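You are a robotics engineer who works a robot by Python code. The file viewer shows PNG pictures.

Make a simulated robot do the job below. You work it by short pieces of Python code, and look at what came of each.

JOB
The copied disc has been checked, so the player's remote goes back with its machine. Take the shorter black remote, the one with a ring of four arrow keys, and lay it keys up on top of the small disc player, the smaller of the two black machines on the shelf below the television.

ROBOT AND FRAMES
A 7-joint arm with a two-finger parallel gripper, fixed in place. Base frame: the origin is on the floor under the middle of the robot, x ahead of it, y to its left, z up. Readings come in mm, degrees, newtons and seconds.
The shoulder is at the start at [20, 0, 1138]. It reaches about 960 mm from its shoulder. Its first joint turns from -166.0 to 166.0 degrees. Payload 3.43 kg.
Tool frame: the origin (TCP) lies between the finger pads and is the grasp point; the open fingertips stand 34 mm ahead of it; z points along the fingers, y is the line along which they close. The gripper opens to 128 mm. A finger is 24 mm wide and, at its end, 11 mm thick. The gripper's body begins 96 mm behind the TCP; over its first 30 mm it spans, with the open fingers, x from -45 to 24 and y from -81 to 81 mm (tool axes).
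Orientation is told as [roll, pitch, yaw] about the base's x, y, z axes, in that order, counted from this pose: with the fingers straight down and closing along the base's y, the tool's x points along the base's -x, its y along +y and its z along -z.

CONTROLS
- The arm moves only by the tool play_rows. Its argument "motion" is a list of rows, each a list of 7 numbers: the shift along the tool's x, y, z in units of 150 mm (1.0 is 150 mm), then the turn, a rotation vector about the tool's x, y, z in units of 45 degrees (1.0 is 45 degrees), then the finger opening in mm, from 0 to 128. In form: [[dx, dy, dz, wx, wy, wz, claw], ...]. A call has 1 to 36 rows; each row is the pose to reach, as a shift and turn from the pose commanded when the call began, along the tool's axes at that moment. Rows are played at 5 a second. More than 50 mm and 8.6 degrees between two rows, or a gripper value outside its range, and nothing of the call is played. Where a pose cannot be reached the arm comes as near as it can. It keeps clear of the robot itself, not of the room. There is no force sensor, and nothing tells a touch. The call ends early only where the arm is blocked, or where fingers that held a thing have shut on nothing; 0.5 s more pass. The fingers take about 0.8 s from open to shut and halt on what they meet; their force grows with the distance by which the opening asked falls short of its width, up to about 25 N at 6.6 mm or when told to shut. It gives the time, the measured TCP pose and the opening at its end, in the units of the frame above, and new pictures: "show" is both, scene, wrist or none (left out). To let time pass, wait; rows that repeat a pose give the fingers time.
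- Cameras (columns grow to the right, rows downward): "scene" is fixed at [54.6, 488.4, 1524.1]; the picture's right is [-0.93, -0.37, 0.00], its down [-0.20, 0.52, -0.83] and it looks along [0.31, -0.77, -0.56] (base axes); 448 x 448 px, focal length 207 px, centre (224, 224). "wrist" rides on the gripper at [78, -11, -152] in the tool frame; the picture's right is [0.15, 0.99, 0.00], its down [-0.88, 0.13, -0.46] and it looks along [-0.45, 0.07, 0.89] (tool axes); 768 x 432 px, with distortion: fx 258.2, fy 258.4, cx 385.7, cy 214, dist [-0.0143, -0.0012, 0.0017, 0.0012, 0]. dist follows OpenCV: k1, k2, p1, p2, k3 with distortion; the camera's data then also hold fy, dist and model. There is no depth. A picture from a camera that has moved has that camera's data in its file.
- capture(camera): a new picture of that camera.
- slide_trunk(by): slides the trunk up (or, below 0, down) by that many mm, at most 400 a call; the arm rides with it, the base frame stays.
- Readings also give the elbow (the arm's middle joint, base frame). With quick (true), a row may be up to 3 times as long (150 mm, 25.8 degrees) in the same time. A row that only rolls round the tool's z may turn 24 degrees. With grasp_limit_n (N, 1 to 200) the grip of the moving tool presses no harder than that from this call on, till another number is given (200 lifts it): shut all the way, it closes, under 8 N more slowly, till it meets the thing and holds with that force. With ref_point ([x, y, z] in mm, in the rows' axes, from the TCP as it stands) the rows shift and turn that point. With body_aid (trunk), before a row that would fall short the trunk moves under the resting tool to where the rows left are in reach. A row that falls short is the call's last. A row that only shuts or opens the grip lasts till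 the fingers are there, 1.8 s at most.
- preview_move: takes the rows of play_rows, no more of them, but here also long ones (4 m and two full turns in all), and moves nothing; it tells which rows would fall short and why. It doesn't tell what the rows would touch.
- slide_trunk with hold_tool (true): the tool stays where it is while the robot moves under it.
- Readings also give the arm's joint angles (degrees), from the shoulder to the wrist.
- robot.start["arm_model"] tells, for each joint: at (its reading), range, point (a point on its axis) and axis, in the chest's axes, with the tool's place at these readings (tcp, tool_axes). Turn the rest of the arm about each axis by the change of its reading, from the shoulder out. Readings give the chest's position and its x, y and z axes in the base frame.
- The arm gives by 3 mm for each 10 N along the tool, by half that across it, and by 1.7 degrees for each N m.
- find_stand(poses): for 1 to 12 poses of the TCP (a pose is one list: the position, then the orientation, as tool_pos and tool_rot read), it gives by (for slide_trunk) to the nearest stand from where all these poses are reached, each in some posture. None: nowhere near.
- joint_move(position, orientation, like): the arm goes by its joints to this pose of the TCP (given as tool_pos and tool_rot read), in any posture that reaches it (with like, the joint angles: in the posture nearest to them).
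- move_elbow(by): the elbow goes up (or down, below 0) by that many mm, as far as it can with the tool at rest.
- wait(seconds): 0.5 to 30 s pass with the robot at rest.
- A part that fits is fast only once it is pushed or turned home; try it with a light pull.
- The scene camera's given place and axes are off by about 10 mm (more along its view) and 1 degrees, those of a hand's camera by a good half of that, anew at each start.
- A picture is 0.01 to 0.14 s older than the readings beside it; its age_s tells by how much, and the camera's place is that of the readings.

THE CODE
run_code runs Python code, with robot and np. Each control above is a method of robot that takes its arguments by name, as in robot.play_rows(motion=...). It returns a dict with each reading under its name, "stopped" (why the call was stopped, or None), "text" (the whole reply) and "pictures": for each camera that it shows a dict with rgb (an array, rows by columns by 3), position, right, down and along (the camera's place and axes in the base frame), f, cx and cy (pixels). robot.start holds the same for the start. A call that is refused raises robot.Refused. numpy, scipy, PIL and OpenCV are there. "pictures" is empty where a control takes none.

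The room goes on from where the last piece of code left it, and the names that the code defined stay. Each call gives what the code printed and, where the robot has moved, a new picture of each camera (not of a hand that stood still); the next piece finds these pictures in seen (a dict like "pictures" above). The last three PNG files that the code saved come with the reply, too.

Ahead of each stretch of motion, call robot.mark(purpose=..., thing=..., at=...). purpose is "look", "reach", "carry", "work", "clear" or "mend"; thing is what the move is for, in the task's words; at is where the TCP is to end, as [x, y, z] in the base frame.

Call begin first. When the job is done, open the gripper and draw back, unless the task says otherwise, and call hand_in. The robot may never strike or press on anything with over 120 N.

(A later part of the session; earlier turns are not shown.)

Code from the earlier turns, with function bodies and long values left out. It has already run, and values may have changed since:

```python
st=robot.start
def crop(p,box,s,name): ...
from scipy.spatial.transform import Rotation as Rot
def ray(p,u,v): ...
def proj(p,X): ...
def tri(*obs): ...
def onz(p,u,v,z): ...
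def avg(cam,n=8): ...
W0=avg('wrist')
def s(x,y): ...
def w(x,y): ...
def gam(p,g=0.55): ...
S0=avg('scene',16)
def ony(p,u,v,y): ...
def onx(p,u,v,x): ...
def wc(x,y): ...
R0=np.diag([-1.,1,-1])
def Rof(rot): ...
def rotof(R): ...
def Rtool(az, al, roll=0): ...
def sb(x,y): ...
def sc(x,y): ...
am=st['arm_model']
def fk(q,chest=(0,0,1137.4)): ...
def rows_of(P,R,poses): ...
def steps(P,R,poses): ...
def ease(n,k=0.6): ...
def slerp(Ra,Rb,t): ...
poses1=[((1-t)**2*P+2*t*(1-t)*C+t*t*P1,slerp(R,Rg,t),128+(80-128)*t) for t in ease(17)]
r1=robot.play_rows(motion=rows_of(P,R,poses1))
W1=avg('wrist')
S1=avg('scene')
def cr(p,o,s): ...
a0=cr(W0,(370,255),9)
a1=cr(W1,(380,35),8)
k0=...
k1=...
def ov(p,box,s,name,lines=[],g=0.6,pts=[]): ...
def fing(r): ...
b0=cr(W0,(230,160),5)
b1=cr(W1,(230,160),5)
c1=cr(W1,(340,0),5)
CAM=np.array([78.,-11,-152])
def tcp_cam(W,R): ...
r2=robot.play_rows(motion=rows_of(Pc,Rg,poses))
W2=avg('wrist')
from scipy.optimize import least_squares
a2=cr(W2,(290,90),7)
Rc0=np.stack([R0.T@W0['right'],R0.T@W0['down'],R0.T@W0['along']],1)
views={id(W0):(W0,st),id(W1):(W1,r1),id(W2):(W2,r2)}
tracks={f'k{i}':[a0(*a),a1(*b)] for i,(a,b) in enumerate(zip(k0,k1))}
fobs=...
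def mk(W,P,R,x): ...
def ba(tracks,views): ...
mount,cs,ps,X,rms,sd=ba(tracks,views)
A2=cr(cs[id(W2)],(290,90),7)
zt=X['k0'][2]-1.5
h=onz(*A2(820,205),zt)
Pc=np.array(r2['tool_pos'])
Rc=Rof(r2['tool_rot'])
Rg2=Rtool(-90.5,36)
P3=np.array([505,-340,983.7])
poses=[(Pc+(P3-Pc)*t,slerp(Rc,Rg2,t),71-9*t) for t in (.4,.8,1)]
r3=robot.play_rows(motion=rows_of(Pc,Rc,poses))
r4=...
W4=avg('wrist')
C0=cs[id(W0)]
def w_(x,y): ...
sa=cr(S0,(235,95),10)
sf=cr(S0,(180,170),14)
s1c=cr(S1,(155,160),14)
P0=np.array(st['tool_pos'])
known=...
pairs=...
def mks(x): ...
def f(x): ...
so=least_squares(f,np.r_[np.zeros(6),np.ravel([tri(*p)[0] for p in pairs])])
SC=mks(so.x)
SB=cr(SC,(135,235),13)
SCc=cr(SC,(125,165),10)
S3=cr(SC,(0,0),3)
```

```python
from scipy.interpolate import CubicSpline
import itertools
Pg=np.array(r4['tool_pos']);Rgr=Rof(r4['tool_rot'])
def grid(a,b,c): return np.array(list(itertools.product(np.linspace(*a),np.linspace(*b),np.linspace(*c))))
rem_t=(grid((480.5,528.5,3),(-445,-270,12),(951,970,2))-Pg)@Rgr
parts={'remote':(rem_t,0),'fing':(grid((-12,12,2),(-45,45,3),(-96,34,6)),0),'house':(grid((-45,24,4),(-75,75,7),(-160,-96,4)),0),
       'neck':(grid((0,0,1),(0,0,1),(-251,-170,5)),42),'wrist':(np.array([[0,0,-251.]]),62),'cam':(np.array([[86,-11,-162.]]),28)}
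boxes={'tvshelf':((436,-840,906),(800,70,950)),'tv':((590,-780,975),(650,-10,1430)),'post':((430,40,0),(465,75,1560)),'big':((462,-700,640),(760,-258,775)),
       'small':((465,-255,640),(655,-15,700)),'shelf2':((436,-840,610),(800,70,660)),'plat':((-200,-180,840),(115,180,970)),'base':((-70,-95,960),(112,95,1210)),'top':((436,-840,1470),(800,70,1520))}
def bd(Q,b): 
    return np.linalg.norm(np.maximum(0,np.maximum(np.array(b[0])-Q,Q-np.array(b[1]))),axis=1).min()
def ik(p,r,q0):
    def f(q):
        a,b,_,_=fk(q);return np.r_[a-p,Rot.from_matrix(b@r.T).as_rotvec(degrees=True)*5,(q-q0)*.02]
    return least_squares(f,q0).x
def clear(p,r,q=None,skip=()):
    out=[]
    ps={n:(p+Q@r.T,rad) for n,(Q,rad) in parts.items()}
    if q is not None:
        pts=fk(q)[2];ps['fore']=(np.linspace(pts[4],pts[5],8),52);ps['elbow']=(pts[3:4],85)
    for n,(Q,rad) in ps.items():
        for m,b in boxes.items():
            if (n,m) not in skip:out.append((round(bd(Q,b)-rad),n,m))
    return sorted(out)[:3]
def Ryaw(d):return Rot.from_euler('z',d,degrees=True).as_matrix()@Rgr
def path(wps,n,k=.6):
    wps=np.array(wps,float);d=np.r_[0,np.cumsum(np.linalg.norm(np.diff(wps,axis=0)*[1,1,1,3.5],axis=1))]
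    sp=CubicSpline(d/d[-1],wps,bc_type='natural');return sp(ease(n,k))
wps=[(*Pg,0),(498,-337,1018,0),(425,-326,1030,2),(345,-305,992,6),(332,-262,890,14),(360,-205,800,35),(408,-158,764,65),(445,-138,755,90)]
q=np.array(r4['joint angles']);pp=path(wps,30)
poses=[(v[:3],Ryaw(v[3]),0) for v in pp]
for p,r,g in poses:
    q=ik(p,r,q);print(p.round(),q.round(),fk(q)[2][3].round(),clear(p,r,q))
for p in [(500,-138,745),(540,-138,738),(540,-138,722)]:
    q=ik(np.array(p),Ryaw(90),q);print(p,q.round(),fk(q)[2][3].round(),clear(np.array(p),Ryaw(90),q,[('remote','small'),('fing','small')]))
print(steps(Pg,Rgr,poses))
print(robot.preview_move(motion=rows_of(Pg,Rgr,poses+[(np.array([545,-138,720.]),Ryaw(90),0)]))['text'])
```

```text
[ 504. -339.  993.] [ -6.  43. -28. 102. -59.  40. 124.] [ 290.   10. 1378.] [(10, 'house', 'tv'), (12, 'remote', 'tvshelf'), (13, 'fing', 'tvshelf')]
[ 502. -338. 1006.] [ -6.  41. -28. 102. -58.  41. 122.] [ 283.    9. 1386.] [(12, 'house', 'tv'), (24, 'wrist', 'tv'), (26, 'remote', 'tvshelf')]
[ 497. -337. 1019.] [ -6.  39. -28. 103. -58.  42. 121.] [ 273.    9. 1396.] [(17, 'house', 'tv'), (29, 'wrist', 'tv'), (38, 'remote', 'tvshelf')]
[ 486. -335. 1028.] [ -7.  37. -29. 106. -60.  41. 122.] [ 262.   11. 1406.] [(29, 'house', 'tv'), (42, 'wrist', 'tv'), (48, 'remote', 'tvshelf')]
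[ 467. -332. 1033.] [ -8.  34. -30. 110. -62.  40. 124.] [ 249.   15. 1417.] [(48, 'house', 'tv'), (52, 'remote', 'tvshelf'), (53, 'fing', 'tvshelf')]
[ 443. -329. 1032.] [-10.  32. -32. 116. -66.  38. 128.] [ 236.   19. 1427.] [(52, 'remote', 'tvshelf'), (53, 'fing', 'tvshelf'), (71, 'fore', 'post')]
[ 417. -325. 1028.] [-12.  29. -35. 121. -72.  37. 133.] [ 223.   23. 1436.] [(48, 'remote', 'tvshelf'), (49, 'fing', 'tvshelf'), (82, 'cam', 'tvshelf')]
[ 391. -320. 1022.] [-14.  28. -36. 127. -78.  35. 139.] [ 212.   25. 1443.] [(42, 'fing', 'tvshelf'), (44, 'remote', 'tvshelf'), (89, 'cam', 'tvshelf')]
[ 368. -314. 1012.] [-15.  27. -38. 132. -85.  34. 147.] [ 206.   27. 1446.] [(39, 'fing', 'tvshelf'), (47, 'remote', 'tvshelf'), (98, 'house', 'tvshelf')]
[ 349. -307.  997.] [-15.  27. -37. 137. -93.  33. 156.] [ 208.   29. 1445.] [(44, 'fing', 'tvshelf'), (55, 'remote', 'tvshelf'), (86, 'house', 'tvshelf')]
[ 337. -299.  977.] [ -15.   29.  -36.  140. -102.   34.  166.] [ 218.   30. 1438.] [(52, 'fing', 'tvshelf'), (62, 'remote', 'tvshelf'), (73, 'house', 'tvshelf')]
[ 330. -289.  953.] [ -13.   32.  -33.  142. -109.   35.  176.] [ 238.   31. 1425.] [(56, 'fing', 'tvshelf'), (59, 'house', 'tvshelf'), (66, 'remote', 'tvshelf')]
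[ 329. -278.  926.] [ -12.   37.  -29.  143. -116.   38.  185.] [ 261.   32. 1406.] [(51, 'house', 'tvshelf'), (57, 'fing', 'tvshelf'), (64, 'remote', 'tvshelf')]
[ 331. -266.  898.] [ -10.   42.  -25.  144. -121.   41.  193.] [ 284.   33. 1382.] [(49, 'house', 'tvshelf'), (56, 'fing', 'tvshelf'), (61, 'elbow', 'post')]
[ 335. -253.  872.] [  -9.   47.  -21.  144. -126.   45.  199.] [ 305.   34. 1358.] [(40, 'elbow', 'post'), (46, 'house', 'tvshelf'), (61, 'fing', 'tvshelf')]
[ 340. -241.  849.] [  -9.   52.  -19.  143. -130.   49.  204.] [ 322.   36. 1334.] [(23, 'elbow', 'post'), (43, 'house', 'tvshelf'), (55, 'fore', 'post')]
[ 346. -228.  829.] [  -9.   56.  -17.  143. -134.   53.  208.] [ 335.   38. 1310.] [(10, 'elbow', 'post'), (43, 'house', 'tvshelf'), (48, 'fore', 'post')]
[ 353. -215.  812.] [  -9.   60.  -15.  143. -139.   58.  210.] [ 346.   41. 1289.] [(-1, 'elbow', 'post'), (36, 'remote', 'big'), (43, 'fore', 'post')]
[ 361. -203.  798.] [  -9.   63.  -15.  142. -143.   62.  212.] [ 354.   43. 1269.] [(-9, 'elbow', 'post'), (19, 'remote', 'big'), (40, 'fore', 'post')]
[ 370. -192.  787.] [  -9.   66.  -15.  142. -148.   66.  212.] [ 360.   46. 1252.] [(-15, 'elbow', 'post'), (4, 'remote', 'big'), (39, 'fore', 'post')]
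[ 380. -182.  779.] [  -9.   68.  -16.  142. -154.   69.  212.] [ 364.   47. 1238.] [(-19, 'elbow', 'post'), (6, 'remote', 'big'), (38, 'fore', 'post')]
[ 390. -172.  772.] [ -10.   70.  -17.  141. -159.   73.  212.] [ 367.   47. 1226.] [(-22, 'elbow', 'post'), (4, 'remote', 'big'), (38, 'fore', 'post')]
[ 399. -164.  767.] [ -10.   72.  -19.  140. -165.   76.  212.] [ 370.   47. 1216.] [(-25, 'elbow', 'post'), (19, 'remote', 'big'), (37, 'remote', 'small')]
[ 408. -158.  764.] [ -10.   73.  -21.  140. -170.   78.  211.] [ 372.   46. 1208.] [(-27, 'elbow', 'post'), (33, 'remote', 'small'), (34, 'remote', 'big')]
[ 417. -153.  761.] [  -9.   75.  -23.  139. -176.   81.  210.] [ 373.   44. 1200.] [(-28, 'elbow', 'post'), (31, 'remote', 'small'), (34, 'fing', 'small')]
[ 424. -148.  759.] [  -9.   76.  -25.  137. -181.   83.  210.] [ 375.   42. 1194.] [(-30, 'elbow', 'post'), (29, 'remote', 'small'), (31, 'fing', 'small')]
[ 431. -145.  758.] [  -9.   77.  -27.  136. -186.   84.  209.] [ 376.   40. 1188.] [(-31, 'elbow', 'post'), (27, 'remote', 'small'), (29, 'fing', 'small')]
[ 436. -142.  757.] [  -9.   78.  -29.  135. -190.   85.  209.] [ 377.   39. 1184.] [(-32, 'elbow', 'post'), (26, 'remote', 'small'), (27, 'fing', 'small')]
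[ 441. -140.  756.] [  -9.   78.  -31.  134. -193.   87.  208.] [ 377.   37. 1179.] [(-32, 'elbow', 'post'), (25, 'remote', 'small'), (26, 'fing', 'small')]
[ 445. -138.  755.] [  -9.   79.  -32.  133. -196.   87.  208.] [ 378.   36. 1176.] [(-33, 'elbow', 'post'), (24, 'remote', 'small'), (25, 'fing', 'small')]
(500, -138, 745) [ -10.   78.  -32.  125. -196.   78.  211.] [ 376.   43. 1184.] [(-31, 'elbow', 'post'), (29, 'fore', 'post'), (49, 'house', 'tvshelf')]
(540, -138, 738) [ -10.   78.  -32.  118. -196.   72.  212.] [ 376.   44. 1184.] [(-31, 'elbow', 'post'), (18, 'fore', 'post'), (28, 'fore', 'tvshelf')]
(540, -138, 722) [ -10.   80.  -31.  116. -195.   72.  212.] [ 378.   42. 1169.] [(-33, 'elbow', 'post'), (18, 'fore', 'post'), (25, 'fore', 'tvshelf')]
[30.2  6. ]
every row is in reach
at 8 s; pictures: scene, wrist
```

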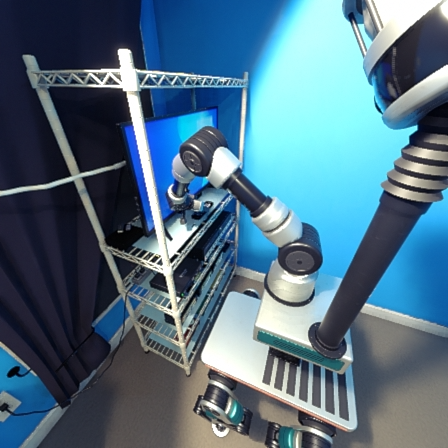

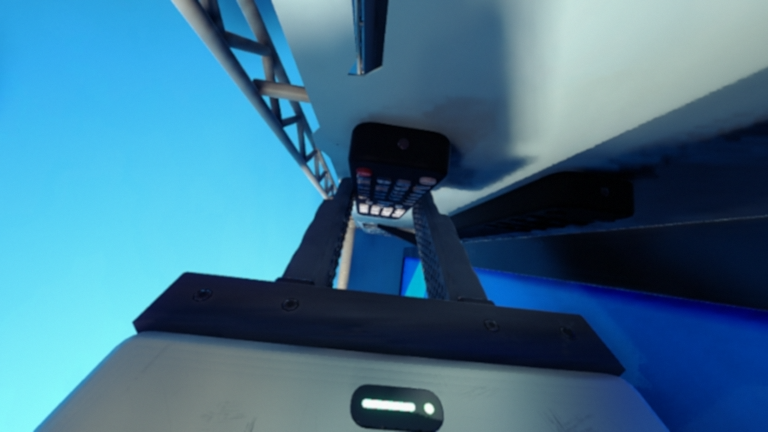

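```python
rng=np.array(am['range'])
def ik3(p,r,q0,j3,chest=(0,0,1137.4)):
    def f(q):
        a,b,_,_=fk(q,chest);return np.r_[a-p,Rot.from_matrix(b@r.T).as_rotvec(degrees=True)*5,(q[2]-j3)]
    so=least_squares(f,q0);return so.x,so.cost
for wp,q0 in [((345,-305,992,6),[-15,27,-37,137,-93,33,156]),((332,-262,890,14),[-10,42,-25,144,-121,41,193]),((360,-205,800,35),[-9,63,-15,142,-143,62,212]),((445,-138,755,90),[-9,79,-32,133,-196,87,208]),((540,-138,722,90),[-10,80,-31,116,-195,72,212])]:
    print(wp);q=np.array(q0,float)
    for j3 in (-30,-15,0,15,30,45,60):
        q,c=ik3(np.array(wp[:3],float),Ryaw(wp[3]),q,j3)
        print('  ',q.round(),'margin',np.min(np.r_[q-rng[:,0],rng[:,1]-q]).round(),fk(q)[2][3].round(),[c for c in clear(np.array(wp[:3]),Ryaw(wp[3]),q,[(a,b) for a in ('remote','fing') for b in boxes])][:2])
```

```text
(345, -305, 992, 6)
   [ -9.  25. -30. 138. -97.  37. 158.] margin 9.0 [ 203.   11. 1449.] [(82, 'house', 'tvshelf'), (110, 'cam', 'tvshelf')]
   [  5.  23. -15. 138. -98.  43. 157.] margin 9.0 [ 192.  -24. 1455.] [(82, 'house', 'tvshelf'), (110, 'cam', 'tvshelf')]
   [ 19.  22.  -0. 138. -99.  49. 156.] margin 9.0 [ 182.  -54. 1456.] [(82, 'house', 'tvshelf'), (110, 'cam', 'tvshelf')]
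   [  32.   23.   15.  138. -100.   54.  154.] margin 9.0 [ 171.  -85. 1455.] [(82, 'house', 'tvshelf'), (110, 'cam', 'tvshelf')]
   [  46.   25.   30.  138. -102.   60.  153.] margin 9.0 [ 160. -119. 1449.] [(82, 'house', 'tvshelf'), (110, 'cam', 'tvshelf')]
   [  59.   30.   45.  138. -104.   68.  151.] margin 9.0 [ 146. -162. 1436.] [(82, 'house', 'tvshelf'), (110, 'cam', 'tvshelf')]
   [  72.   39.   60.  138. -107.   79.  148.] margin 9.0 [ 126. -220. 1404.] [(82, 'house', 'tvshelf'), (110, 'cam', 'tvshelf')]
(332, -262, 890, 14)
   [ -16.   46.  -30.  144. -124.   38.  200.] margin -28.0 [ 294.   62. 1365.] [(48, 'house', 'tvshelf'), (51, 'elbow', 'post')]
   [  -1.   42.  -15.  144. -121.   47.  191.] margin -19.0 [ 285.   -3. 1383.] [(48, 'house', 'tvshelf'), (66, 'elbow', 'post')]
   [  14.   40.   -0.  144. -120.   56.  184.] margin -12.0 [ 273.  -61. 1388.] [(48, 'house', 'tvshelf'), (97, 'elbow', 'top')]
   [  29.   42.   15.  144. -120.   65.  178.] margin -6.0 [ 257. -119. 1383.] [(48, 'house', 'tvshelf'), (100, 'neck', 'tvshelf')]
   [  44.   46.   30.  144. -121.   75.  172.] margin -0.0 [ 235. -181. 1365.] [(48, 'house', 'tvshelf'), (100, 'neck', 'tvshelf')]
   [  59.   55.   45.  144. -124.   87.  164.] margin 3.0 [ 202. -251. 1323.] [(48, 'house', 'tvshelf'), (100, 'neck', 'tvshelf')]
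   [  74.   73.   60.  144. -133.  105.  150.] margin 3.0 [ 147. -327. 1227.] [(48, 'house', 'tvshelf'), (98, 'fore', 'base')]
(360, -205, 800, 35)
   [ -28.   70.  -30.  142. -148.   50.  231.] margin -59.0 [ 336.  149. 1231.] [(34, 'elbow', 'post'), (46, 'house', 'tvshelf')]
   [  -9.   63.  -15.  142. -143.   61.  211.] margin -39.0 [ 353.   43. 1272.] [(-8, 'elbow', 'post'), (41, 'fore', 'post')]
   [   9.   61.   -0.  142. -142.   71.  197.] margin -25.0 [ 347.  -55. 1283.] [(41, 'elbow', 'post'), (46, 'house', 'tvshelf')]
   [  28.   63.   15.  142. -144.   82.  183.] margin -11.0 [ 321. -149. 1272.] [(46, 'house', 'tvshelf'), (67, 'wrist', 'plat')]
   [  47.   70.   30.  142. -149.   92.  167.] margin 5.0 [ 271. -243. 1231.] [(46, 'house', 'tvshelf'), (67, 'wrist', 'plat')]
   [  69.   87.   45.  142. -162.  104.  141.] margin 2.0 [ 172. -328. 1131.] [(46, 'house', 'tvshelf'), (67, 'fore', 'plat')]
   [  99.  124.   55.  142. -191.  108.   92.] margin -27.0 [   2. -290.  922.] [(-40, 'fore', 'plat'), (21, 'fore', 'base')]
(445, -138, 755, 90)
   [  -6.   77.  -30.  133. -197.   86.  205.] margin -33.0 [ 378.   19. 1186.] [(-29, 'elbow', 'post'), (55, 'fore', 'post')]
   [  13.   70.  -15.  133. -203.   79.  186.] margin -39.0 [ 358.  -89. 1230.] [(63, 'elbow', 'post'), (64, 'wrist', 'plat')]
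   [  32.   67.   -0.  133. -206.   72.  169.] margin -42.0 [ 314. -182. 1243.] [(64, 'wrist', 'plat'), (72, 'house', 'tvshelf')]
   [  50.   70.   15.  133. -207.   64.  152.] margin -43.0 [ 251. -262. 1230.] [(64, 'wrist', 'plat'), (72, 'house', 'tvshelf')]
   [  69.   77.   30.  133. -204.   55.  131.] margin -40.0 [ 163. -329. 1186.] [(60, 'fore', 'plat'), (64, 'wrist', 'plat')]
   [  91.   94.   45.  133. -193.   45.   95.] margin -29.0 [  37. -357. 1084.] [(23, 'fore', 'plat'), (64, 'wrist', 'plat')]
   [ 122.  130.   55.  133. -164.   47.   29.] margin -12.0 [ -94. -240.  892.] [(-46, 'fore', 'plat'), (-25, 'elbow', 'plat')]
(540, -138, 722, 90)
   [  -9.   80.  -30.  116. -195.   71.  211.] margin -39.0 [ 378.   37. 1172.] [(-33, 'elbow', 'post'), (21, 'fore', 'post')]
   [   7.   73.  -15.  116. -199.   66.  193.] margin -35.0 [ 370.  -55. 1209.] [(27, 'elbow', 'post'), (29, 'fore', 'tvshelf')]
   [  23.   71.   -0.  116. -201.   61.  177.] margin -37.0 [ 343. -140. 1221.] [(38, 'fore', 'tvshelf'), (44, 'wrist', 'tvshelf')]
   [  39.   73.   15.  116. -201.   55.  159.] margin -37.0 [ 300. -217. 1209.] [(44, 'wrist', 'tvshelf'), (46, 'house', 'big')]
   [  55.   80.   30.  116. -199.   49.  139.] margin -35.0 [ 239. -286. 1172.] [(44, 'wrist', 'tvshelf'), (46, 'house', 'big')]
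   [  72.   92.   45.  116. -192.   43.  110.] margin -28.0 [ 155. -333. 1097.] [(44, 'wrist', 'tvshelf'), (46, 'house', 'big')]
   [  90.  116.   60.  116. -176.   41.   64.] margin -12.0 [  50. -316.  965.] [(44, 'wrist', 'tvshelf'), (46, 'house', 'big')]
at 8 s; pictures: none, as the robot has not moved
```

```python
def jac(q):
    p,r,pts,ax=fk(q);return p,r,np.vstack([np.cross(ax,p-pts).T/1000,ax.T])
def dls(p,r,q,it=60,lam=.02,lim=True):
    q=np.array(q,float)
    for i in range(it):
        a,b,J=jac(q);e=np.r_[(p-a)/1000,Rot.from_matrix(r@b.T).as_rotvec()]
        if np.linalg.norm(e)<1e-4:break
        q=q+np.degrees(J.T@np.linalg.solve(J@J.T+lam**2*np.eye(6),e))
        if lim:q=np.clip(q,rng[:,0],rng[:,1])
    return q,np.linalg.norm(e)
q=np.array(st['joint angles'])
for p,r,g in poses1:q,e=dls(p,r,q)
print(q.round(1),r1['joint angles'])
q=np.array(r1['joint angles']);q,e=dls(np.array(r2['tool_pos']),Rof(r2['tool_rot']),q);print(q.round(1),r2['joint angles'])
q=np.array(r4['joint angles'])
for i,(p,r,g) in enumerate(poses):
    q,e=dls(p,r,q,200)
    if i%2:print(q.round(),round(e,4))
for wp in [(445,-138,755,90),(540,-138,722,90)]:
    q=np.array([20,70,0,125,-20,-65,0.])
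    for j3 in (-15,0,15):
        q,c=ik3(np.array(wp[:3],float),Ryaw(wp[3]),q,j3);print(q.round(),fk(q)[2][3].round())
pv=robot.preview_move(motion=rows_of(Pg,Rgr,poses));print({k:v for k,v in pv.items() if k!='pictures'})
```

```text
[-11.4  30.  -29.2 110.1 -58.8  46.1 121. ] [-12.3, 30.0, -29.8, 110.5, -58.7, 46.2, 121.3]
[ -6.5  41.9 -29.  102.1 -57.4  40.4 122.5] [-5.7, 41.6, -27.9, 102.3, -58.6, 40.8, 123.3]
[ -6.  41. -28. 102. -58.  41. 122.] 0.0
[ -7.  37. -29. 106. -60.  41. 122.] 0.0
[-10.  32. -33. 116. -66.  38. 128.] 0.0
[-15.  28. -38. 127. -78.  34. 139.] 0.0
[-18.  28. -41. 137. -93.  32. 156.] 0.0001
[   0.   29.  -18.  142. -108.   43.  172.] 0.0004
[  42.   43.   28.  144. -119.   72.  172.] 0.0001
[  47.   58.   33.  143. -131.   85.  172.] 0.0001
[  44.   66.   29.  143. -142.   89.  172.] 0.0
[  41.   69.   23.  142. -154.   89.  170.] 0.0
[  33.   69.   15.  141. -164.   86.  172.] 0.0202
[  27.   68.    6.  141. -164.   83.  172.] 0.2224
[  23.   67.   -1.  141. -164.   81.  172.] 0.4163
[  20.   66.   -6.  142. -164.   81.  172.] 0.581
[  18.   65.  -10.  143. -164.   81.  172.] 0.7001
[ 13.  70. -15. 133. -23. -79.   6.] [ 358.  -89. 1230.]
[ 32.  67.  -0. 133. -26. -72. -11.] [ 314. -182. 1243.]
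[ 50.  70.  15. 133. -27. -64. -28.] [ 251. -262. 1230.]
[  7.  73. -15. 116. -19. -66.  13.] [ 370.  -55. 1209.]
[ 23.  71.  -0. 116. -21. -61.  -3.] [ 343. -140. 1221.]
[ 39.  73.  15. 116. -21. -55. -21.] [ 300. -217. 1209.]
{'stopped': None, 'text': 'every row is in reach', 'every row is in reach': ''}
at 8 s; pictures: scene, wrist
```

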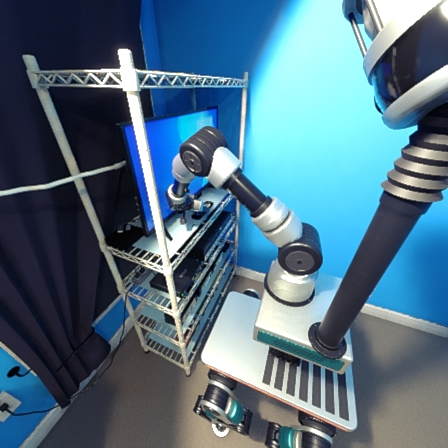

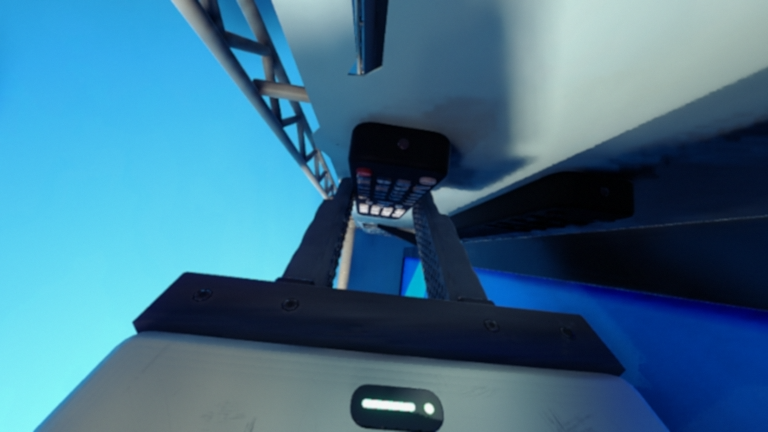

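```python
import time
from scipy.interpolate import BSpline
AP=np.array(am['point']);AA=np.array(am['axis']);AA=AA/np.linalg.norm(AA,axis=1)[:,None];CH=np.array([0,0,1137.4])
def fkv(Q):
    n=len(Q);Rr=np.tile(np.eye(3),(n,1,1));t=np.zeros((n,3));pts=[];ax=[]
    for i in range(7):
        pts.append(Rr@AP[i]+t+CH);ax.append(Rr@AA[i])
        r=Rot.from_rotvec(AA[i]*np.radians(Q[:,i]-am['at'][i])[:,None]).as_matrix()
        t=t+np.einsum('nij,nj->ni',Rr,AP[i]-r@AP[i]);Rr=Rr@r
    return Rr@np.array(am['tcp'])+t+CH,Rr@np.array(am['tool_axes']).T,np.stack(pts,1),np.stack(ax,1)
HP=np.vstack([v[0] for v in parts.values()]);HR=np.concatenate([[v[1]]*len(v[0]) for v in parts.values()])
BL=np.array([b[0] for b in boxes.values()],float);BH=np.array([b[1] for b in boxes.values()],float)
def clearv(p,r,pts):
    Qp=p[:,None]+np.einsum('nij,kj->nki',r,HP)
    tt=np.linspace(0,1,6)[None,:,None]
    Qp=np.concatenate([Qp,pts[:,4:5]*(1-tt)+pts[:,5:6]*tt,pts[:,3:4]],1);rad=np.r_[HR,[52]*6,85]
    D=np.maximum(BL[None,None]-Qp[:,:,None],Qp[:,:,None]-BH[None,None])
    d=np.linalg.norm(np.maximum(D,0),axis=3)+np.minimum(D.max(3),0)
    return (d-rad[None,:,None]).min(1)
PL=np.array([497.,-338,1018]);qL,_=dls(PL,Rgr,r4['joint angles'])
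PE=np.array([440.,-140,770]);RE=Ryaw(90);up_t=Rgr.T@[0,0,1]
nc=8;N=33
kn=np.r_[[0]*3,np.linspace(0,1,nc-2),[1]*3];B=BSpline.design_matrix(np.linspace(0,1,N),kn,3).toarray()
init=np.array([qL,[5,30,-25,110,-55,30,105],[20,22,-18,120,-45,10,80],[35,22,-10,132,-35,-10,55],[45,30,-5,139,-25,-25,30],[45,45,-5,139,-25,-45,10],[35,60,-5,137,-25,-65,0],[27,67,-5,134,-25,-74,-5]],float)
need=np.minimum(50,15+8*np.arange(N))[:,None]*np.ones((1,len(boxes)));need[:,4]=np.minimum(need[:,4],36)
def res(x):
    Q=B@np.vstack([qL,x.reshape(-1,7)]);p,r,pts,ax=fkv(Q)
    Qm=(Q[1:]+Q[:-1])/2;pm,rm,ptm,axm=fkv(Qm)
    J=np.concatenate([np.cross(axm,pm[:,None]-ptm)/1000,axm],2).transpose(0,2,1)
    nv=np.linalg.svd(J)[2][:,-1];nv=nv*np.sign(nv[:,2:3])
    dQ=np.diff(Q,axis=0);dp=np.diff(p,axis=0);dr=Rot.from_matrix(r[1:]@r[:-1].transpose(0,2,1)).as_rotvec(degrees=True)
    u=r@up_t
    return np.concatenate([dQ.ravel()*.5,np.diff(dQ,axis=0).ravel()*2,dp.ravel()*.25,np.diff(dp,axis=0).ravel()*.8,dr.ravel()*.8,np.diff(dr,axis=0).ravel()*2,
        (nv*dQ).sum(1)*40,np.maximum(0,need-clearv(p,r,pts)).ravel()*1.0,np.maximum(0,Q[:,3]-139)*3,u[:,:2].ravel()*8,r[:,2,1]*20,
        (p[-1]-PE)*3,Rot.from_matrix(r[-1]@RE.T).as_rotvec(degrees=True)*10,[min(0,Q[-1,2]+6)*2]])
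t0=time.time();so=least_squares(res,init[1:].ravel(),max_nfev=25);print(time.time()-t0,so.cost)
xs=so.x
def report(Q):
    p,r,pts,ax=fkv(Q);cl=clearv(p,r,pts)
    for i in range(len(Q)):print(i,p[i].round(),rotof(r[i]).round(),Q[i].round(),'tilt',round(np.degrees(np.arccos(min(1,(r[i]@up_t)[2])))),pts[i,3].round(),round(cl[i].min()),list(boxes)[cl[i].argmin()])
Q=B@np.vstack([qL,xs.reshape(-1,7)]);report(Q)
```

```text
11.647074222564697 993.392129755096
0 [ 497. -338. 1018.] [ -0. -54. -90.] [ -6.  40. -28. 103. -59.  42. 122.] tilt 0 [ 274.    9. 1395.] 17 tv
1 [ 479. -343. 1026.] [ -1. -51. -88.] [ -4.  36. -28. 106. -58.  40. 118.] tilt 3 [ 256.    0. 1412.] 35 tv
2 [ 461. -347. 1034.] [ -2. -49. -87.] [ -2.  32. -28. 109. -58.  38. 114.] tilt 5 [ 236.   -8. 1427.] 44 tvshelf
3 [ 443. -351. 1042.] [ -2. -47. -86.] [ -0.  28. -27. 112. -57.  36. 110.] tilt 8 [ 216.  -15. 1441.] 47 tvshelf
4 [ 425. -355. 1048.] [ -2. -45. -84.] [  2.  24. -27. 115. -56.  34. 106.] tilt 10 [ 197.  -21. 1452.] 50 tvshelf
5 [ 408. -357. 1052.] [ -2. -43. -83.] [  4.  21. -27. 117. -56.  32. 102.] tilt 12 [ 178.  -26. 1462.] 51 tvshelf
6 [ 391. -359. 1054.] [ -2. -41. -81.] [  6.  18. -27. 120. -55.  30.  98.] tilt 13 [ 161.  -30. 1469.] 50 tvshelf
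7 [ 375. -359. 1052.] [ -2. -39. -78.] [  8.  16. -26. 123. -55.  27.  94.] tilt 15 [ 145.  -33. 1475.] 49 tvshelf
8 [ 360. -358. 1047.] [ -3. -37. -75.] [ 10.  14. -26. 125. -55.  24.  90.] tilt 17 [ 133.  -35. 1479.] 49 tvshelf
9 [ 347. -355. 1039.] [ -3. -36. -72.] [ 12.  12. -26. 128. -55.  21.  86.] tilt 18 [ 123.  -37. 1482.] 50 tvshelf
10 [ 335. -352. 1029.] [ -3. -35. -68.] [ 14.  11. -26. 131. -56.  17.  82.] tilt 20 [ 117.  -40. 1484.] 52 tvshelf
11 [ 326. -347. 1018.] [ -4. -33. -64.] [ 15.  11. -26. 133. -57.  14.  78.] tilt 21 [ 113.  -42. 1484.] 55 tvshelf
12 [ 318. -343. 1006.] [ -4. -32. -59.] [ 17.  11. -26. 135. -58.   9.  75.] tilt 22 [ 113.  -46. 1484.] 54 tvshelf
13 [ 313. -339.  993.] [ -4. -31. -55.] [ 19.  12. -26. 137. -60.   5.  71.] tilt 23 [ 117.  -50. 1482.] 54 tvshelf
14 [ 311. -334.  979.] [ -4. -30. -50.] [ 21.  14. -26. 138. -62.   1.  69.] tilt 24 [ 124.  -57. 1479.] 52 tvshelf
15 [ 309. -328.  964.] [ -4. -29. -45.] [ 23.  16. -26. 138. -65.  -4.  66.] tilt 25 [ 133.  -64. 1475.] 49 tvshelf
16 [ 309. -321.  948.] [ -3. -28. -40.] [ 24.  18. -26. 139. -68.  -8.  64.] tilt 27 [ 143.  -73. 1470.] 49 tvshelf
17 [ 309. -312.  931.] [ -2. -26. -36.] [ 26.  21. -26. 139. -70. -13.  61.] tilt 28 [ 155.  -82. 1463.] 56 tvshelf
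18 [ 309. -301.  914.] [ -1. -25. -31.] [ 27.  23. -26. 139. -73. -17.  58.] tilt 29 [ 167.  -92. 1455.] 68 tvshelf
19 [ 309. -288.  898.] [  1. -24. -26.] [ 28.  26. -25. 139. -74. -21.  54.] tilt 30 [ 179. -102. 1446.] 63 plat
20 [ 310. -275.  883.] [  2. -23. -21.] [ 29.  29. -25. 139. -75. -25.  50.] tilt 31 [ 191. -111. 1436.] 57 plat
21 [ 312. -260.  869.] [  4. -24. -17.] [ 29.  32. -25. 139. -75. -29.  45.] tilt 31 [ 202. -119. 1426.] 53 plat
22 [ 316. -246.  856.] [  5. -24. -12.] [ 30.  34. -24. 139. -74. -32.  40.] tilt 30 [ 213. -127. 1416.] 53 plat
23 [ 321. -232.  845.] [  6. -26.  -8.] [ 30.  37. -23. 139. -72. -36.  34.] tilt 29 [ 224. -133. 1405.] 53 plat
24 [ 329. -218.  834.] [  6. -28.  -5.] [ 30.  40. -22. 139. -70. -39.  29.] tilt 27 [ 236. -138. 1393.] 48 big
25 [ 339. -205.  825.] [  7. -30.  -2.] [ 29.  43. -21. 139. -66. -43.  23.] tilt 25 [ 248. -143. 1380.] 48 big
26 [ 351. -193.  816.] [  7. -33.   0.] [ 29.  46. -20. 139. -62. -47.  18.] tilt 22 [ 260. -146. 1365.] 53 small
27 [ 365. -183.  807.] [  6. -36.   1.] [ 28.  49. -19. 139. -57. -51.  14.] tilt 19 [ 272. -148. 1350.] 44 small
28 [ 380. -173.  799.] [  6. -39.   1.] [ 27.  52. -17. 138. -51. -55.  10.] tilt 15 [ 285. -149. 1334.] 41 small
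29 [ 396. -165.  791.] [  5. -43.   1.] [ 26.  55. -15. 138. -45. -60.   6.] tilt 12 [ 298. -148. 1316.] 39 small
30 [ 412. -157.  784.] [  3. -47.   1.] [ 25.  58. -13. 137. -39. -65.   3.] tilt 8 [ 310. -147. 1297.] 38 small
31 [ 426. -149.  777.] [  2. -50.   1.] [ 24.  62. -11. 136. -33. -70.  -0.] tilt 4 [ 321. -144. 1277.] 38 small
32 [ 440. -140.  770.] [ -0. -54.   0.] [ 23.  65.  -8. 135. -26. -75.  -3.] tilt 0 [ 332. -140. 1256.] 39 small
at 8 s; pictures: none, as the robot has not moved
```

```python
spl=BSpline(kn,np.vstack([qL,xs.reshape(-1,7)]),3)
def seg(a,b,n,k=.6):
    p,r,_,_=fkv(spl(a+(b-a)*ease(n,k)));return [(p[i],Rot.from_matrix(r[i]).as_matrix(),0) for i in range(n)]
lift=[(Pg+np.array(d),Rgr,0) for d in [(0,0,7),(-1,0,19),(-4,.5,30),PL-Pg]]
full=lift+seg(0,1,30,0)
rs=np.random.default_rng(0)
for t in range(6):
    dp=rs.normal(0,2,3);dr=Rot.from_rotvec(rs.normal(0,.8,3),degrees=True).as_matrix();q=np.array(r4['joint angles']);mx=0
    for p,r,g in lift+seg(0,1,64,0):
        qn,e=dls(p+dp,dr@r,q);mx=max(mx,np.abs(qn-q).max());q=qn
    print(q.round(),round(mx,1),fk(q)[2][3].round())
pv=robot.preview_move(motion=rows_of(Pg,Rgr,full+[(np.array([540,-138,722.]),RE,0)]));print(pv['text'])
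if 'every row is in reach' in pv['text']:
    robot.mark(purpose="carry",thing="shorter black remote",at=[540,-138,722])
    r5=robot.play_rows(motion=rows_of(Pg,Rgr,lift));print(r5['text'])
    W5=avg('wrist');ov(W5,(290,110,490,270),6,'a.png',[],0.6)
```

```text
[ 25.  65.  -7. 135. -27. -75.  -4.] 3.1 [ 328. -149. 1256.]
[  9.  69. -19. 135. -22. -81.   8.] 8.1 [ 362.  -66. 1236.]
[ 13.  68. -17. 135. -23. -81.   6.] 5.9 [ 357.  -86. 1237.]
[ 35.  65.   2. 135. -29. -71. -12.] 3.0 [ 299. -197. 1256.]
[ 13.  68. -16. 135. -24. -80.   5.] 4.5 [ 356.  -86. 1241.]
[ 31.  65.  -2. 135. -28. -72.  -9.] 3.0 [ 311. -177. 1259.]
every row is in reach
clock: 9.3
tool_pos: [495.8, -338.5, 1018.2]
tool_rot: [-0.4, -54.2, -89.9]
opening: 47.1
joint angles: [-6.2, 39.7, -28.6, 103.3, -58.4, 41.4, 121.5]
elbow: [274.5, 12.2, 1394.1]
joints allow a turn about the tool's z of: [140.0, -300.0]
trunk travel left (down, up): [-202.0, 122.0]
chest position: [0.1, -0.7, 1137.6]
chest axes: [[1.0, 0.0, 0.0], [0.0, 1.0, 0.0], [0.0, 0.0, 1.0]]
at 9 s; pictures: scene, wrist, a.png
```

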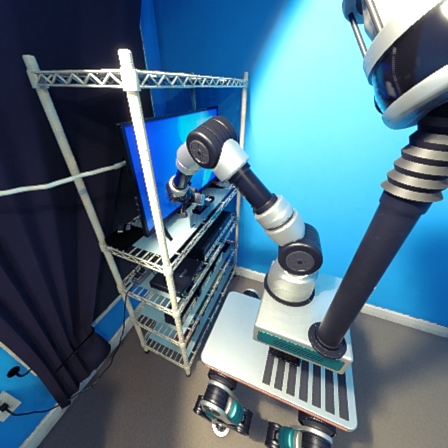

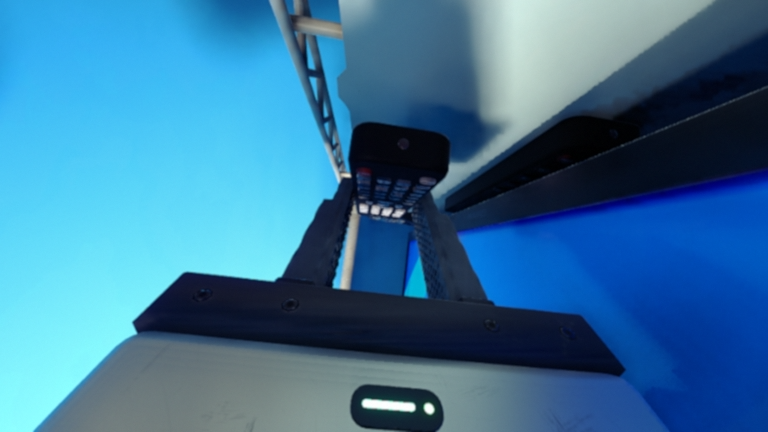

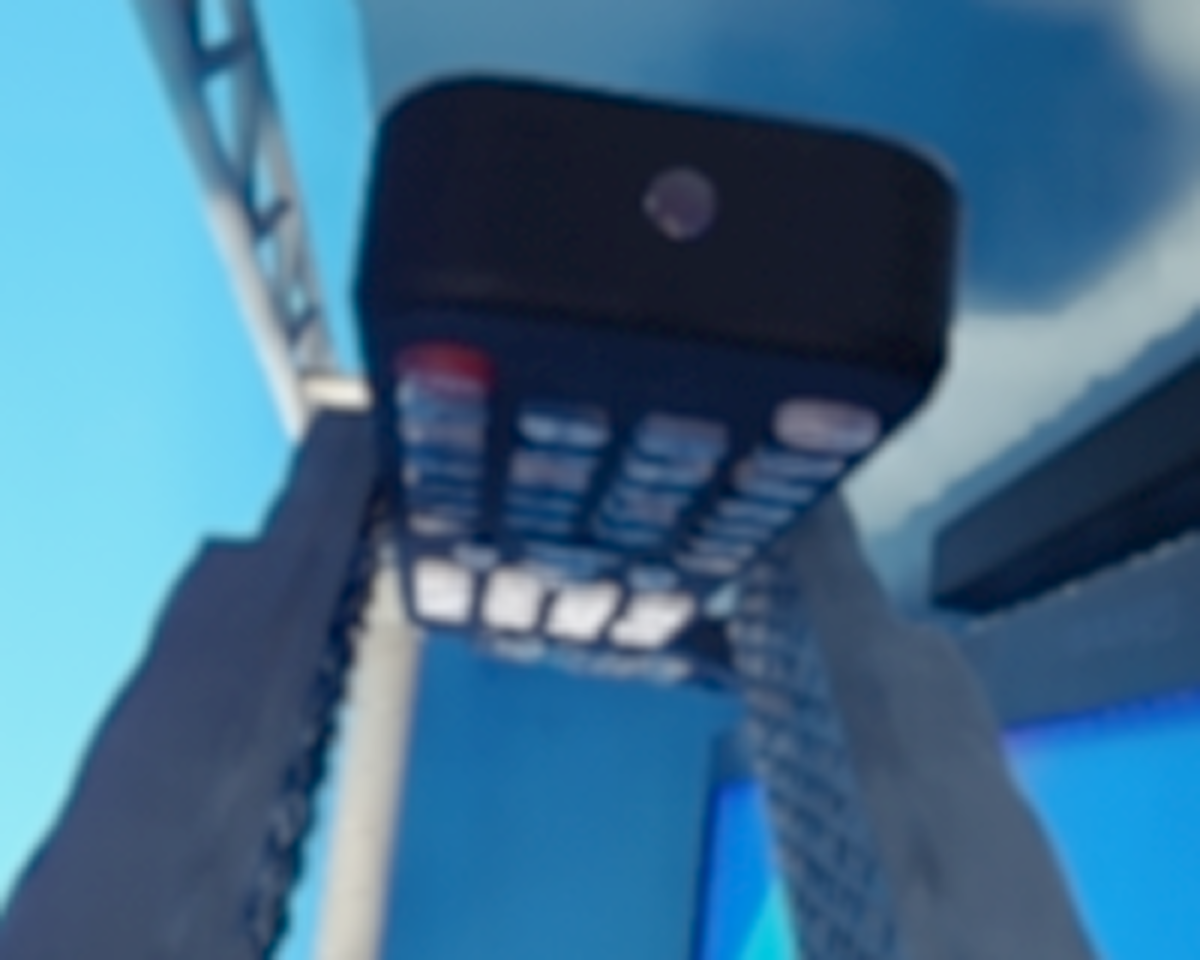

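```python
Pc=np.array(r5['tool_pos']);Rc=Rof(r5['tool_rot'])
poses=seg(0,.72,22,.5);print(steps(Pc,Rc,poses))
robot.mark(purpose="carry",thing="shorter black remote",at=[540,-138,722])
r6=robot.play_rows(motion=rows_of(Pc,Rc,poses));print(r6['text']);print(poses[-1][0],rotof(poses[-1][1]),spl(.72).round())
W6=avg('wrist');S6=avg('scene')
crop(gam(W6,.6),(0,0,768,432),2,'a.png');crop(S6,(110,150,310,350),5,'b.png')
```

```text
[23.3  6.7]
clock: 14.4
tool_pos: [320.7, -231.0, 846.5]
tool_rot: [6.1, -25.8, -8.2]
opening: 47.1
joint angles: [36.0, 35.8, -16.5, 139.5, -71.4, -32.4, 31.7]
elbow: [207.6, -148.3, 1412.4]
joints allow a turn about the tool's z of: [320.0, -220.0]
trunk travel left (down, up): [-202.0, 122.0]
chest position: [0.1, -0.7, 1137.3]
chest axes: [[1.0, 0.0, 0.0], [0.0, 1.0, 0.0], [0.0, 0.0, 1.0]]
[ 321.38636459 -231.38468937  844.54574265] [  5.77282506 -25.68669142  -7.97381648] [ 30.  37. -23. 139. -72. -36.  34.]
at 14 s; pictures: scene, wrist, a.png, b.png
```

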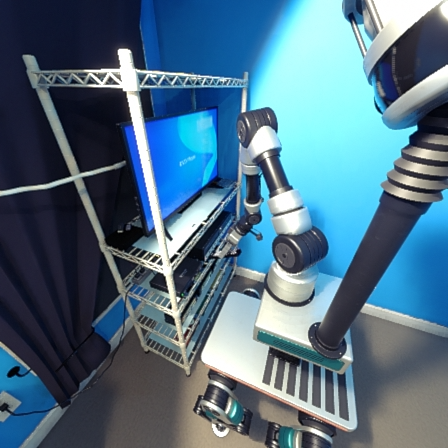

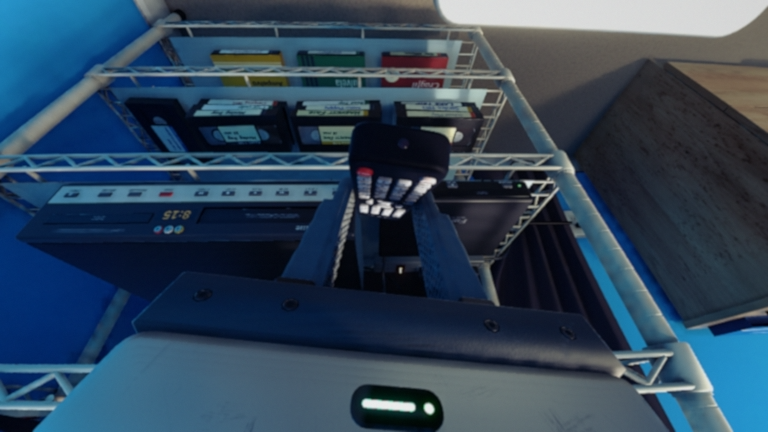

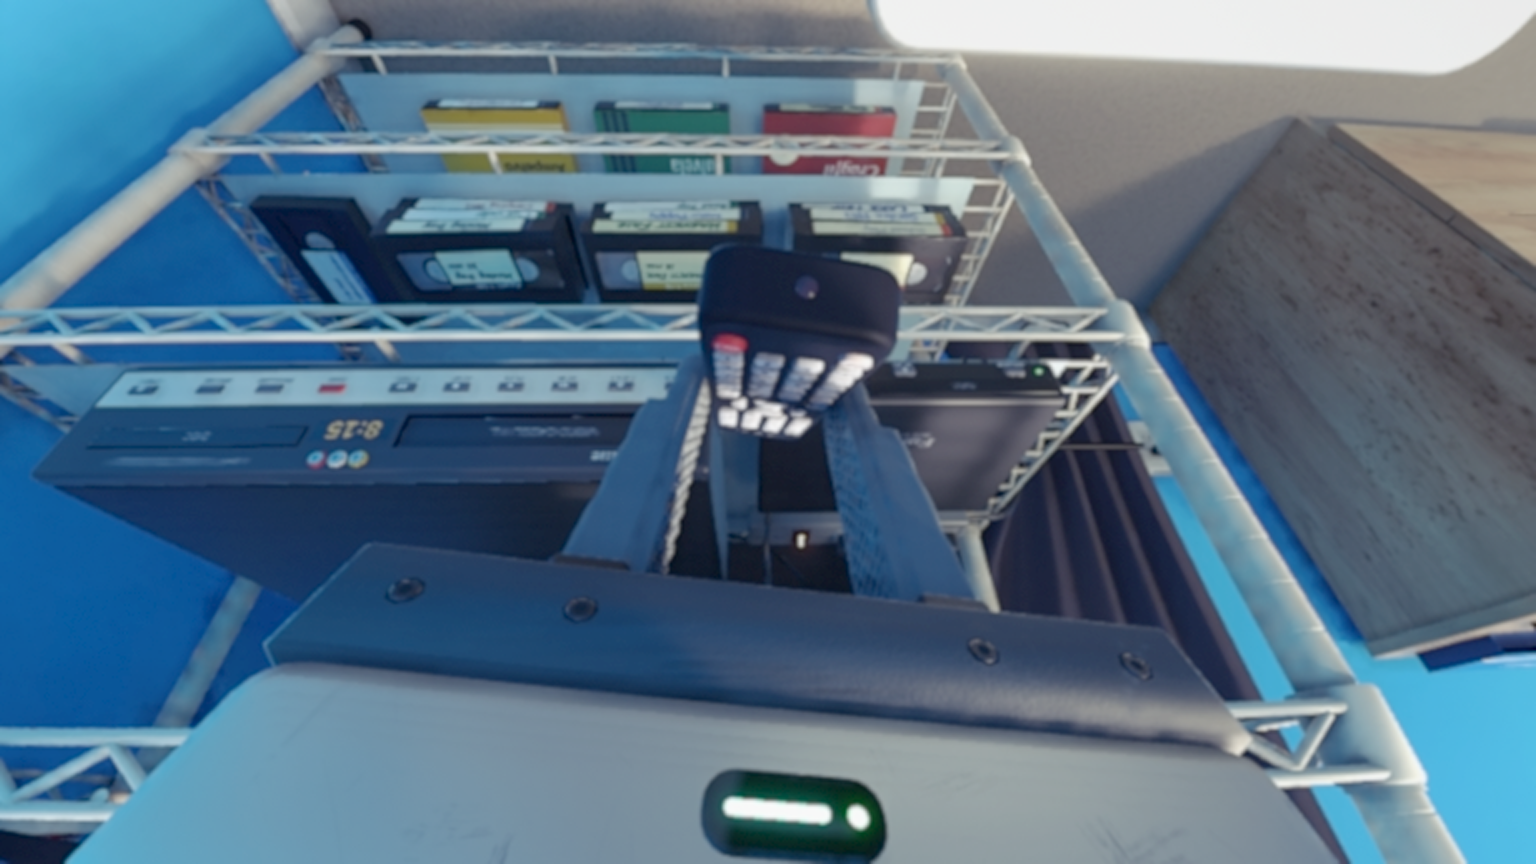

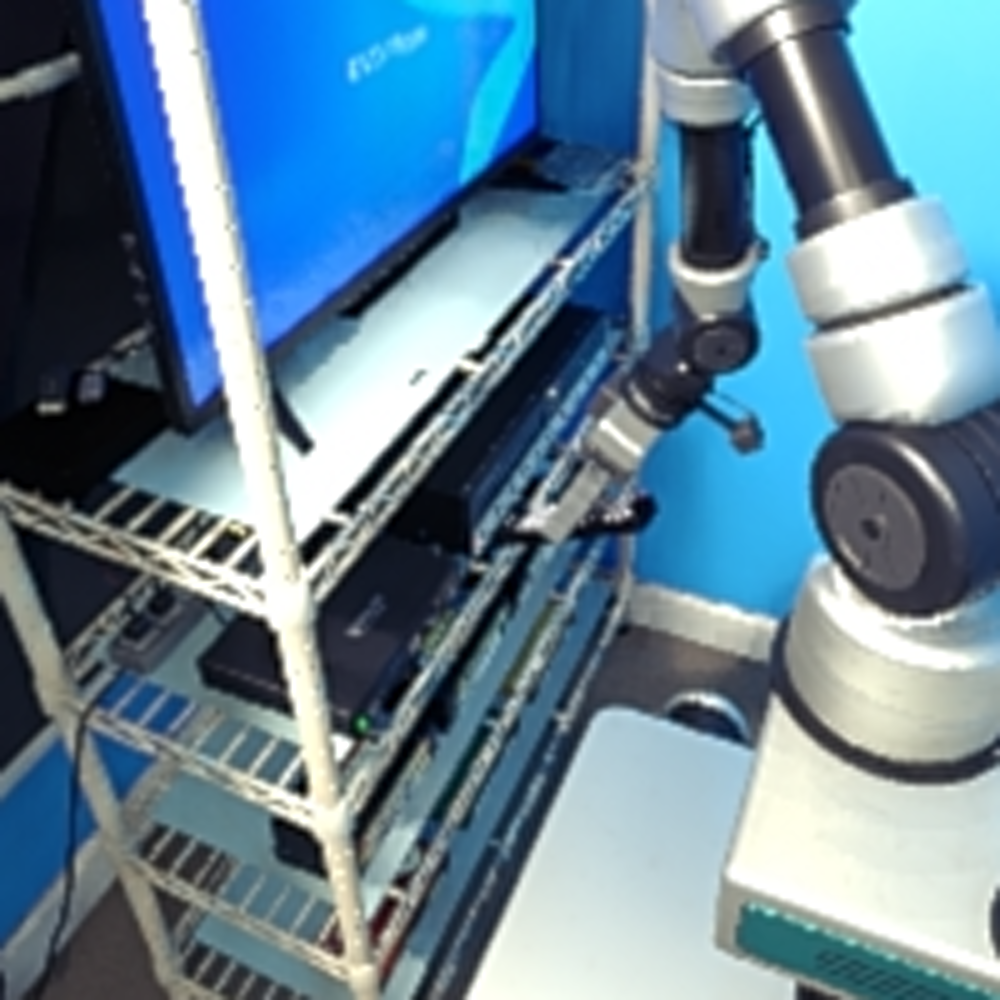

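```python
C6=mk(W6,np.array(r6['tool_pos']),Rof(r6['tool_rot']),mount);E6=cr(C6,(0,0),2);F0=cr(C0,(430,180),7)
print('green',tri(E6(1039,371),SB(617,775)),tri(E6(1039,371),F0(830,297)))
print('top FL',tri(E6(1060,403),SB(590,755)),'top BL',tri(E6(985,510),SB(195,612)))
for z in (685,695):print([onz(*E6(*q),z) for q in [(1060,403),(985,510),(758,511),(880,402)]])
print('big FR top',tri(E6(35,475),SCc(1055,485)),'big left edge',onz(*E6(712,490),760),onz(*E6(722,570),760))
print('truss low',onx(*E6(1290,710),440),onx(*E6(100,738),440),'top',onx(*E6(1330,777),440),'lower rail',onx(*E6(1000,336),440))
ov(W6,(360,140,580,280),6,'a.png',[],0.5)
q=np.array(r6['joint angles'])
for p,r,g in seg(.72,1,10,.5)+[(np.array(v,float),RE,0) for v in [(490,-140,752),(540,-140,735),(540,-140,718)]]:
    q,e=dls(p,r,q);print(p.round(),q.round(),fk(q)[2][3].round(),clear(p,r,q))
```

```text
green (array([455.9, -20.7, 692.2]), [1.9, 1.9]) (array([461.9, -18.2, 688.9]), [0.6, 0.6])
top FL (array([459.5, -10.8, 717. ]), [4.5, 4.5]) top BL (array([624.6,  -6.9, 720. ]), [2.6, 2.6])
[array([505.9,  21.9, 685. ]), array([699.1,  29.5, 685. ]), array([ 692.8, -228.4,  685. ]), array([ 503.4, -130.6,  685. ])]
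[array([493.4,  12. , 695. ]), array([679.3,  19.3, 695. ]), array([ 673.2, -228.7,  695. ]), array([ 491.1, -134.7,  695. ])]
big FR top (array([ 460.8, -681.6,  770.6]), [3.7, 3.7]) big left edge [ 511.6 -264.9  760. ] [ 670.  -265.1  760. ]
truss low [440.   13.  921.6] [ 440.  -520.3  918.6] top [440.   15.1 948. ] lower rail [440.  -52.3 674.4]
[ 326. -223.  838.] [ 36.  37. -16. 139. -70. -34.  29.] [ 214. -152. 1402.] [(50, 'remote', 'big'), (54, 'cam', 'plat'), (83, 'wrist', 'plat')]
[ 333. -213.  830.] [ 35.  40. -16. 139. -68. -37.  24.] [ 223. -157. 1393.] [(48, 'remote', 'big'), (55, 'cam', 'plat'), (74, 'remote', 'small')]
[ 343. -201.  821.] [ 35.  42. -15. 139. -64. -41.  19.] [ 235. -161. 1380.] [(50, 'remote', 'big'), (58, 'cam', 'plat'), (61, 'remote', 'small')]
[ 356. -189.  812.] [ 34.  46. -14. 139. -59. -45.  13.] [ 248. -165. 1365.] [(49, 'remote', 'small'), (57, 'wrist', 'plat'), (58, 'remote', 'big')]
[ 373. -178.  803.] [ 33.  49. -13. 138. -54. -50.   8.] [ 263. -168. 1347.] [(42, 'remote', 'small'), (51, 'wrist', 'plat'), (61, 'fore', 'plat')]
[ 390. -168.  794.] [ 32.  53. -11. 138. -47. -55.   4.] [ 278. -169. 1327.] [(40, 'remote', 'small'), (49, 'wrist', 'plat'), (59, 'fore', 'plat')]
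[ 407. -160.  786.] [ 31.  56.  -9. 137. -41. -61.  -0.] [ 292. -168. 1307.] [(39, 'remote', 'small'), (51, 'wrist', 'plat'), (60, 'fing', 'big')]
[ 421. -152.  779.] [ 30.  60.  -7. 136. -35. -66.  -3.] [ 304. -167. 1288.] [(38, 'remote', 'small'), (52, 'fing', 'small'), (55, 'wrist', 'plat')]
[ 432. -145.  774.] [ 29.  63.  -5. 136. -30. -70.  -6.] [ 313. -164. 1271.] [(39, 'remote', 'small'), (45, 'fing', 'small'), (58, 'wrist', 'plat')]
[ 440. -140.  770.] [ 28.  65.  -4. 135. -27. -73.  -7.] [ 320. -162. 1258.] [(39, 'remote', 'small'), (41, 'fing', 'small'), (59, 'wrist', 'plat')]
[ 490. -140.  752.] [ 26.  67.  -2. 127. -24. -67.  -5.] [ 330. -150. 1248.] [(21, 'remote', 'small'), (22, 'fing', 'small'), (49, 'house', 'tvshelf')]
[ 540. -140.  735.] [ 24.  69.  -0. 118. -22. -60.  -3.] [ 339. -140. 1234.] [(4, 'remote', 'small'), (5, 'fing', 'small'), (36, 'neck', 'tvshelf')]
[ 540. -140.  718.] [ 24.  72.  -0. 115. -22. -61.  -3.] [ 343. -141. 1217.] [(0, 'fing', 'small'), (0, 'remote', 'small'), (27, 'remote', 'shelf2')]
at 14 s; pictures: a.png
```

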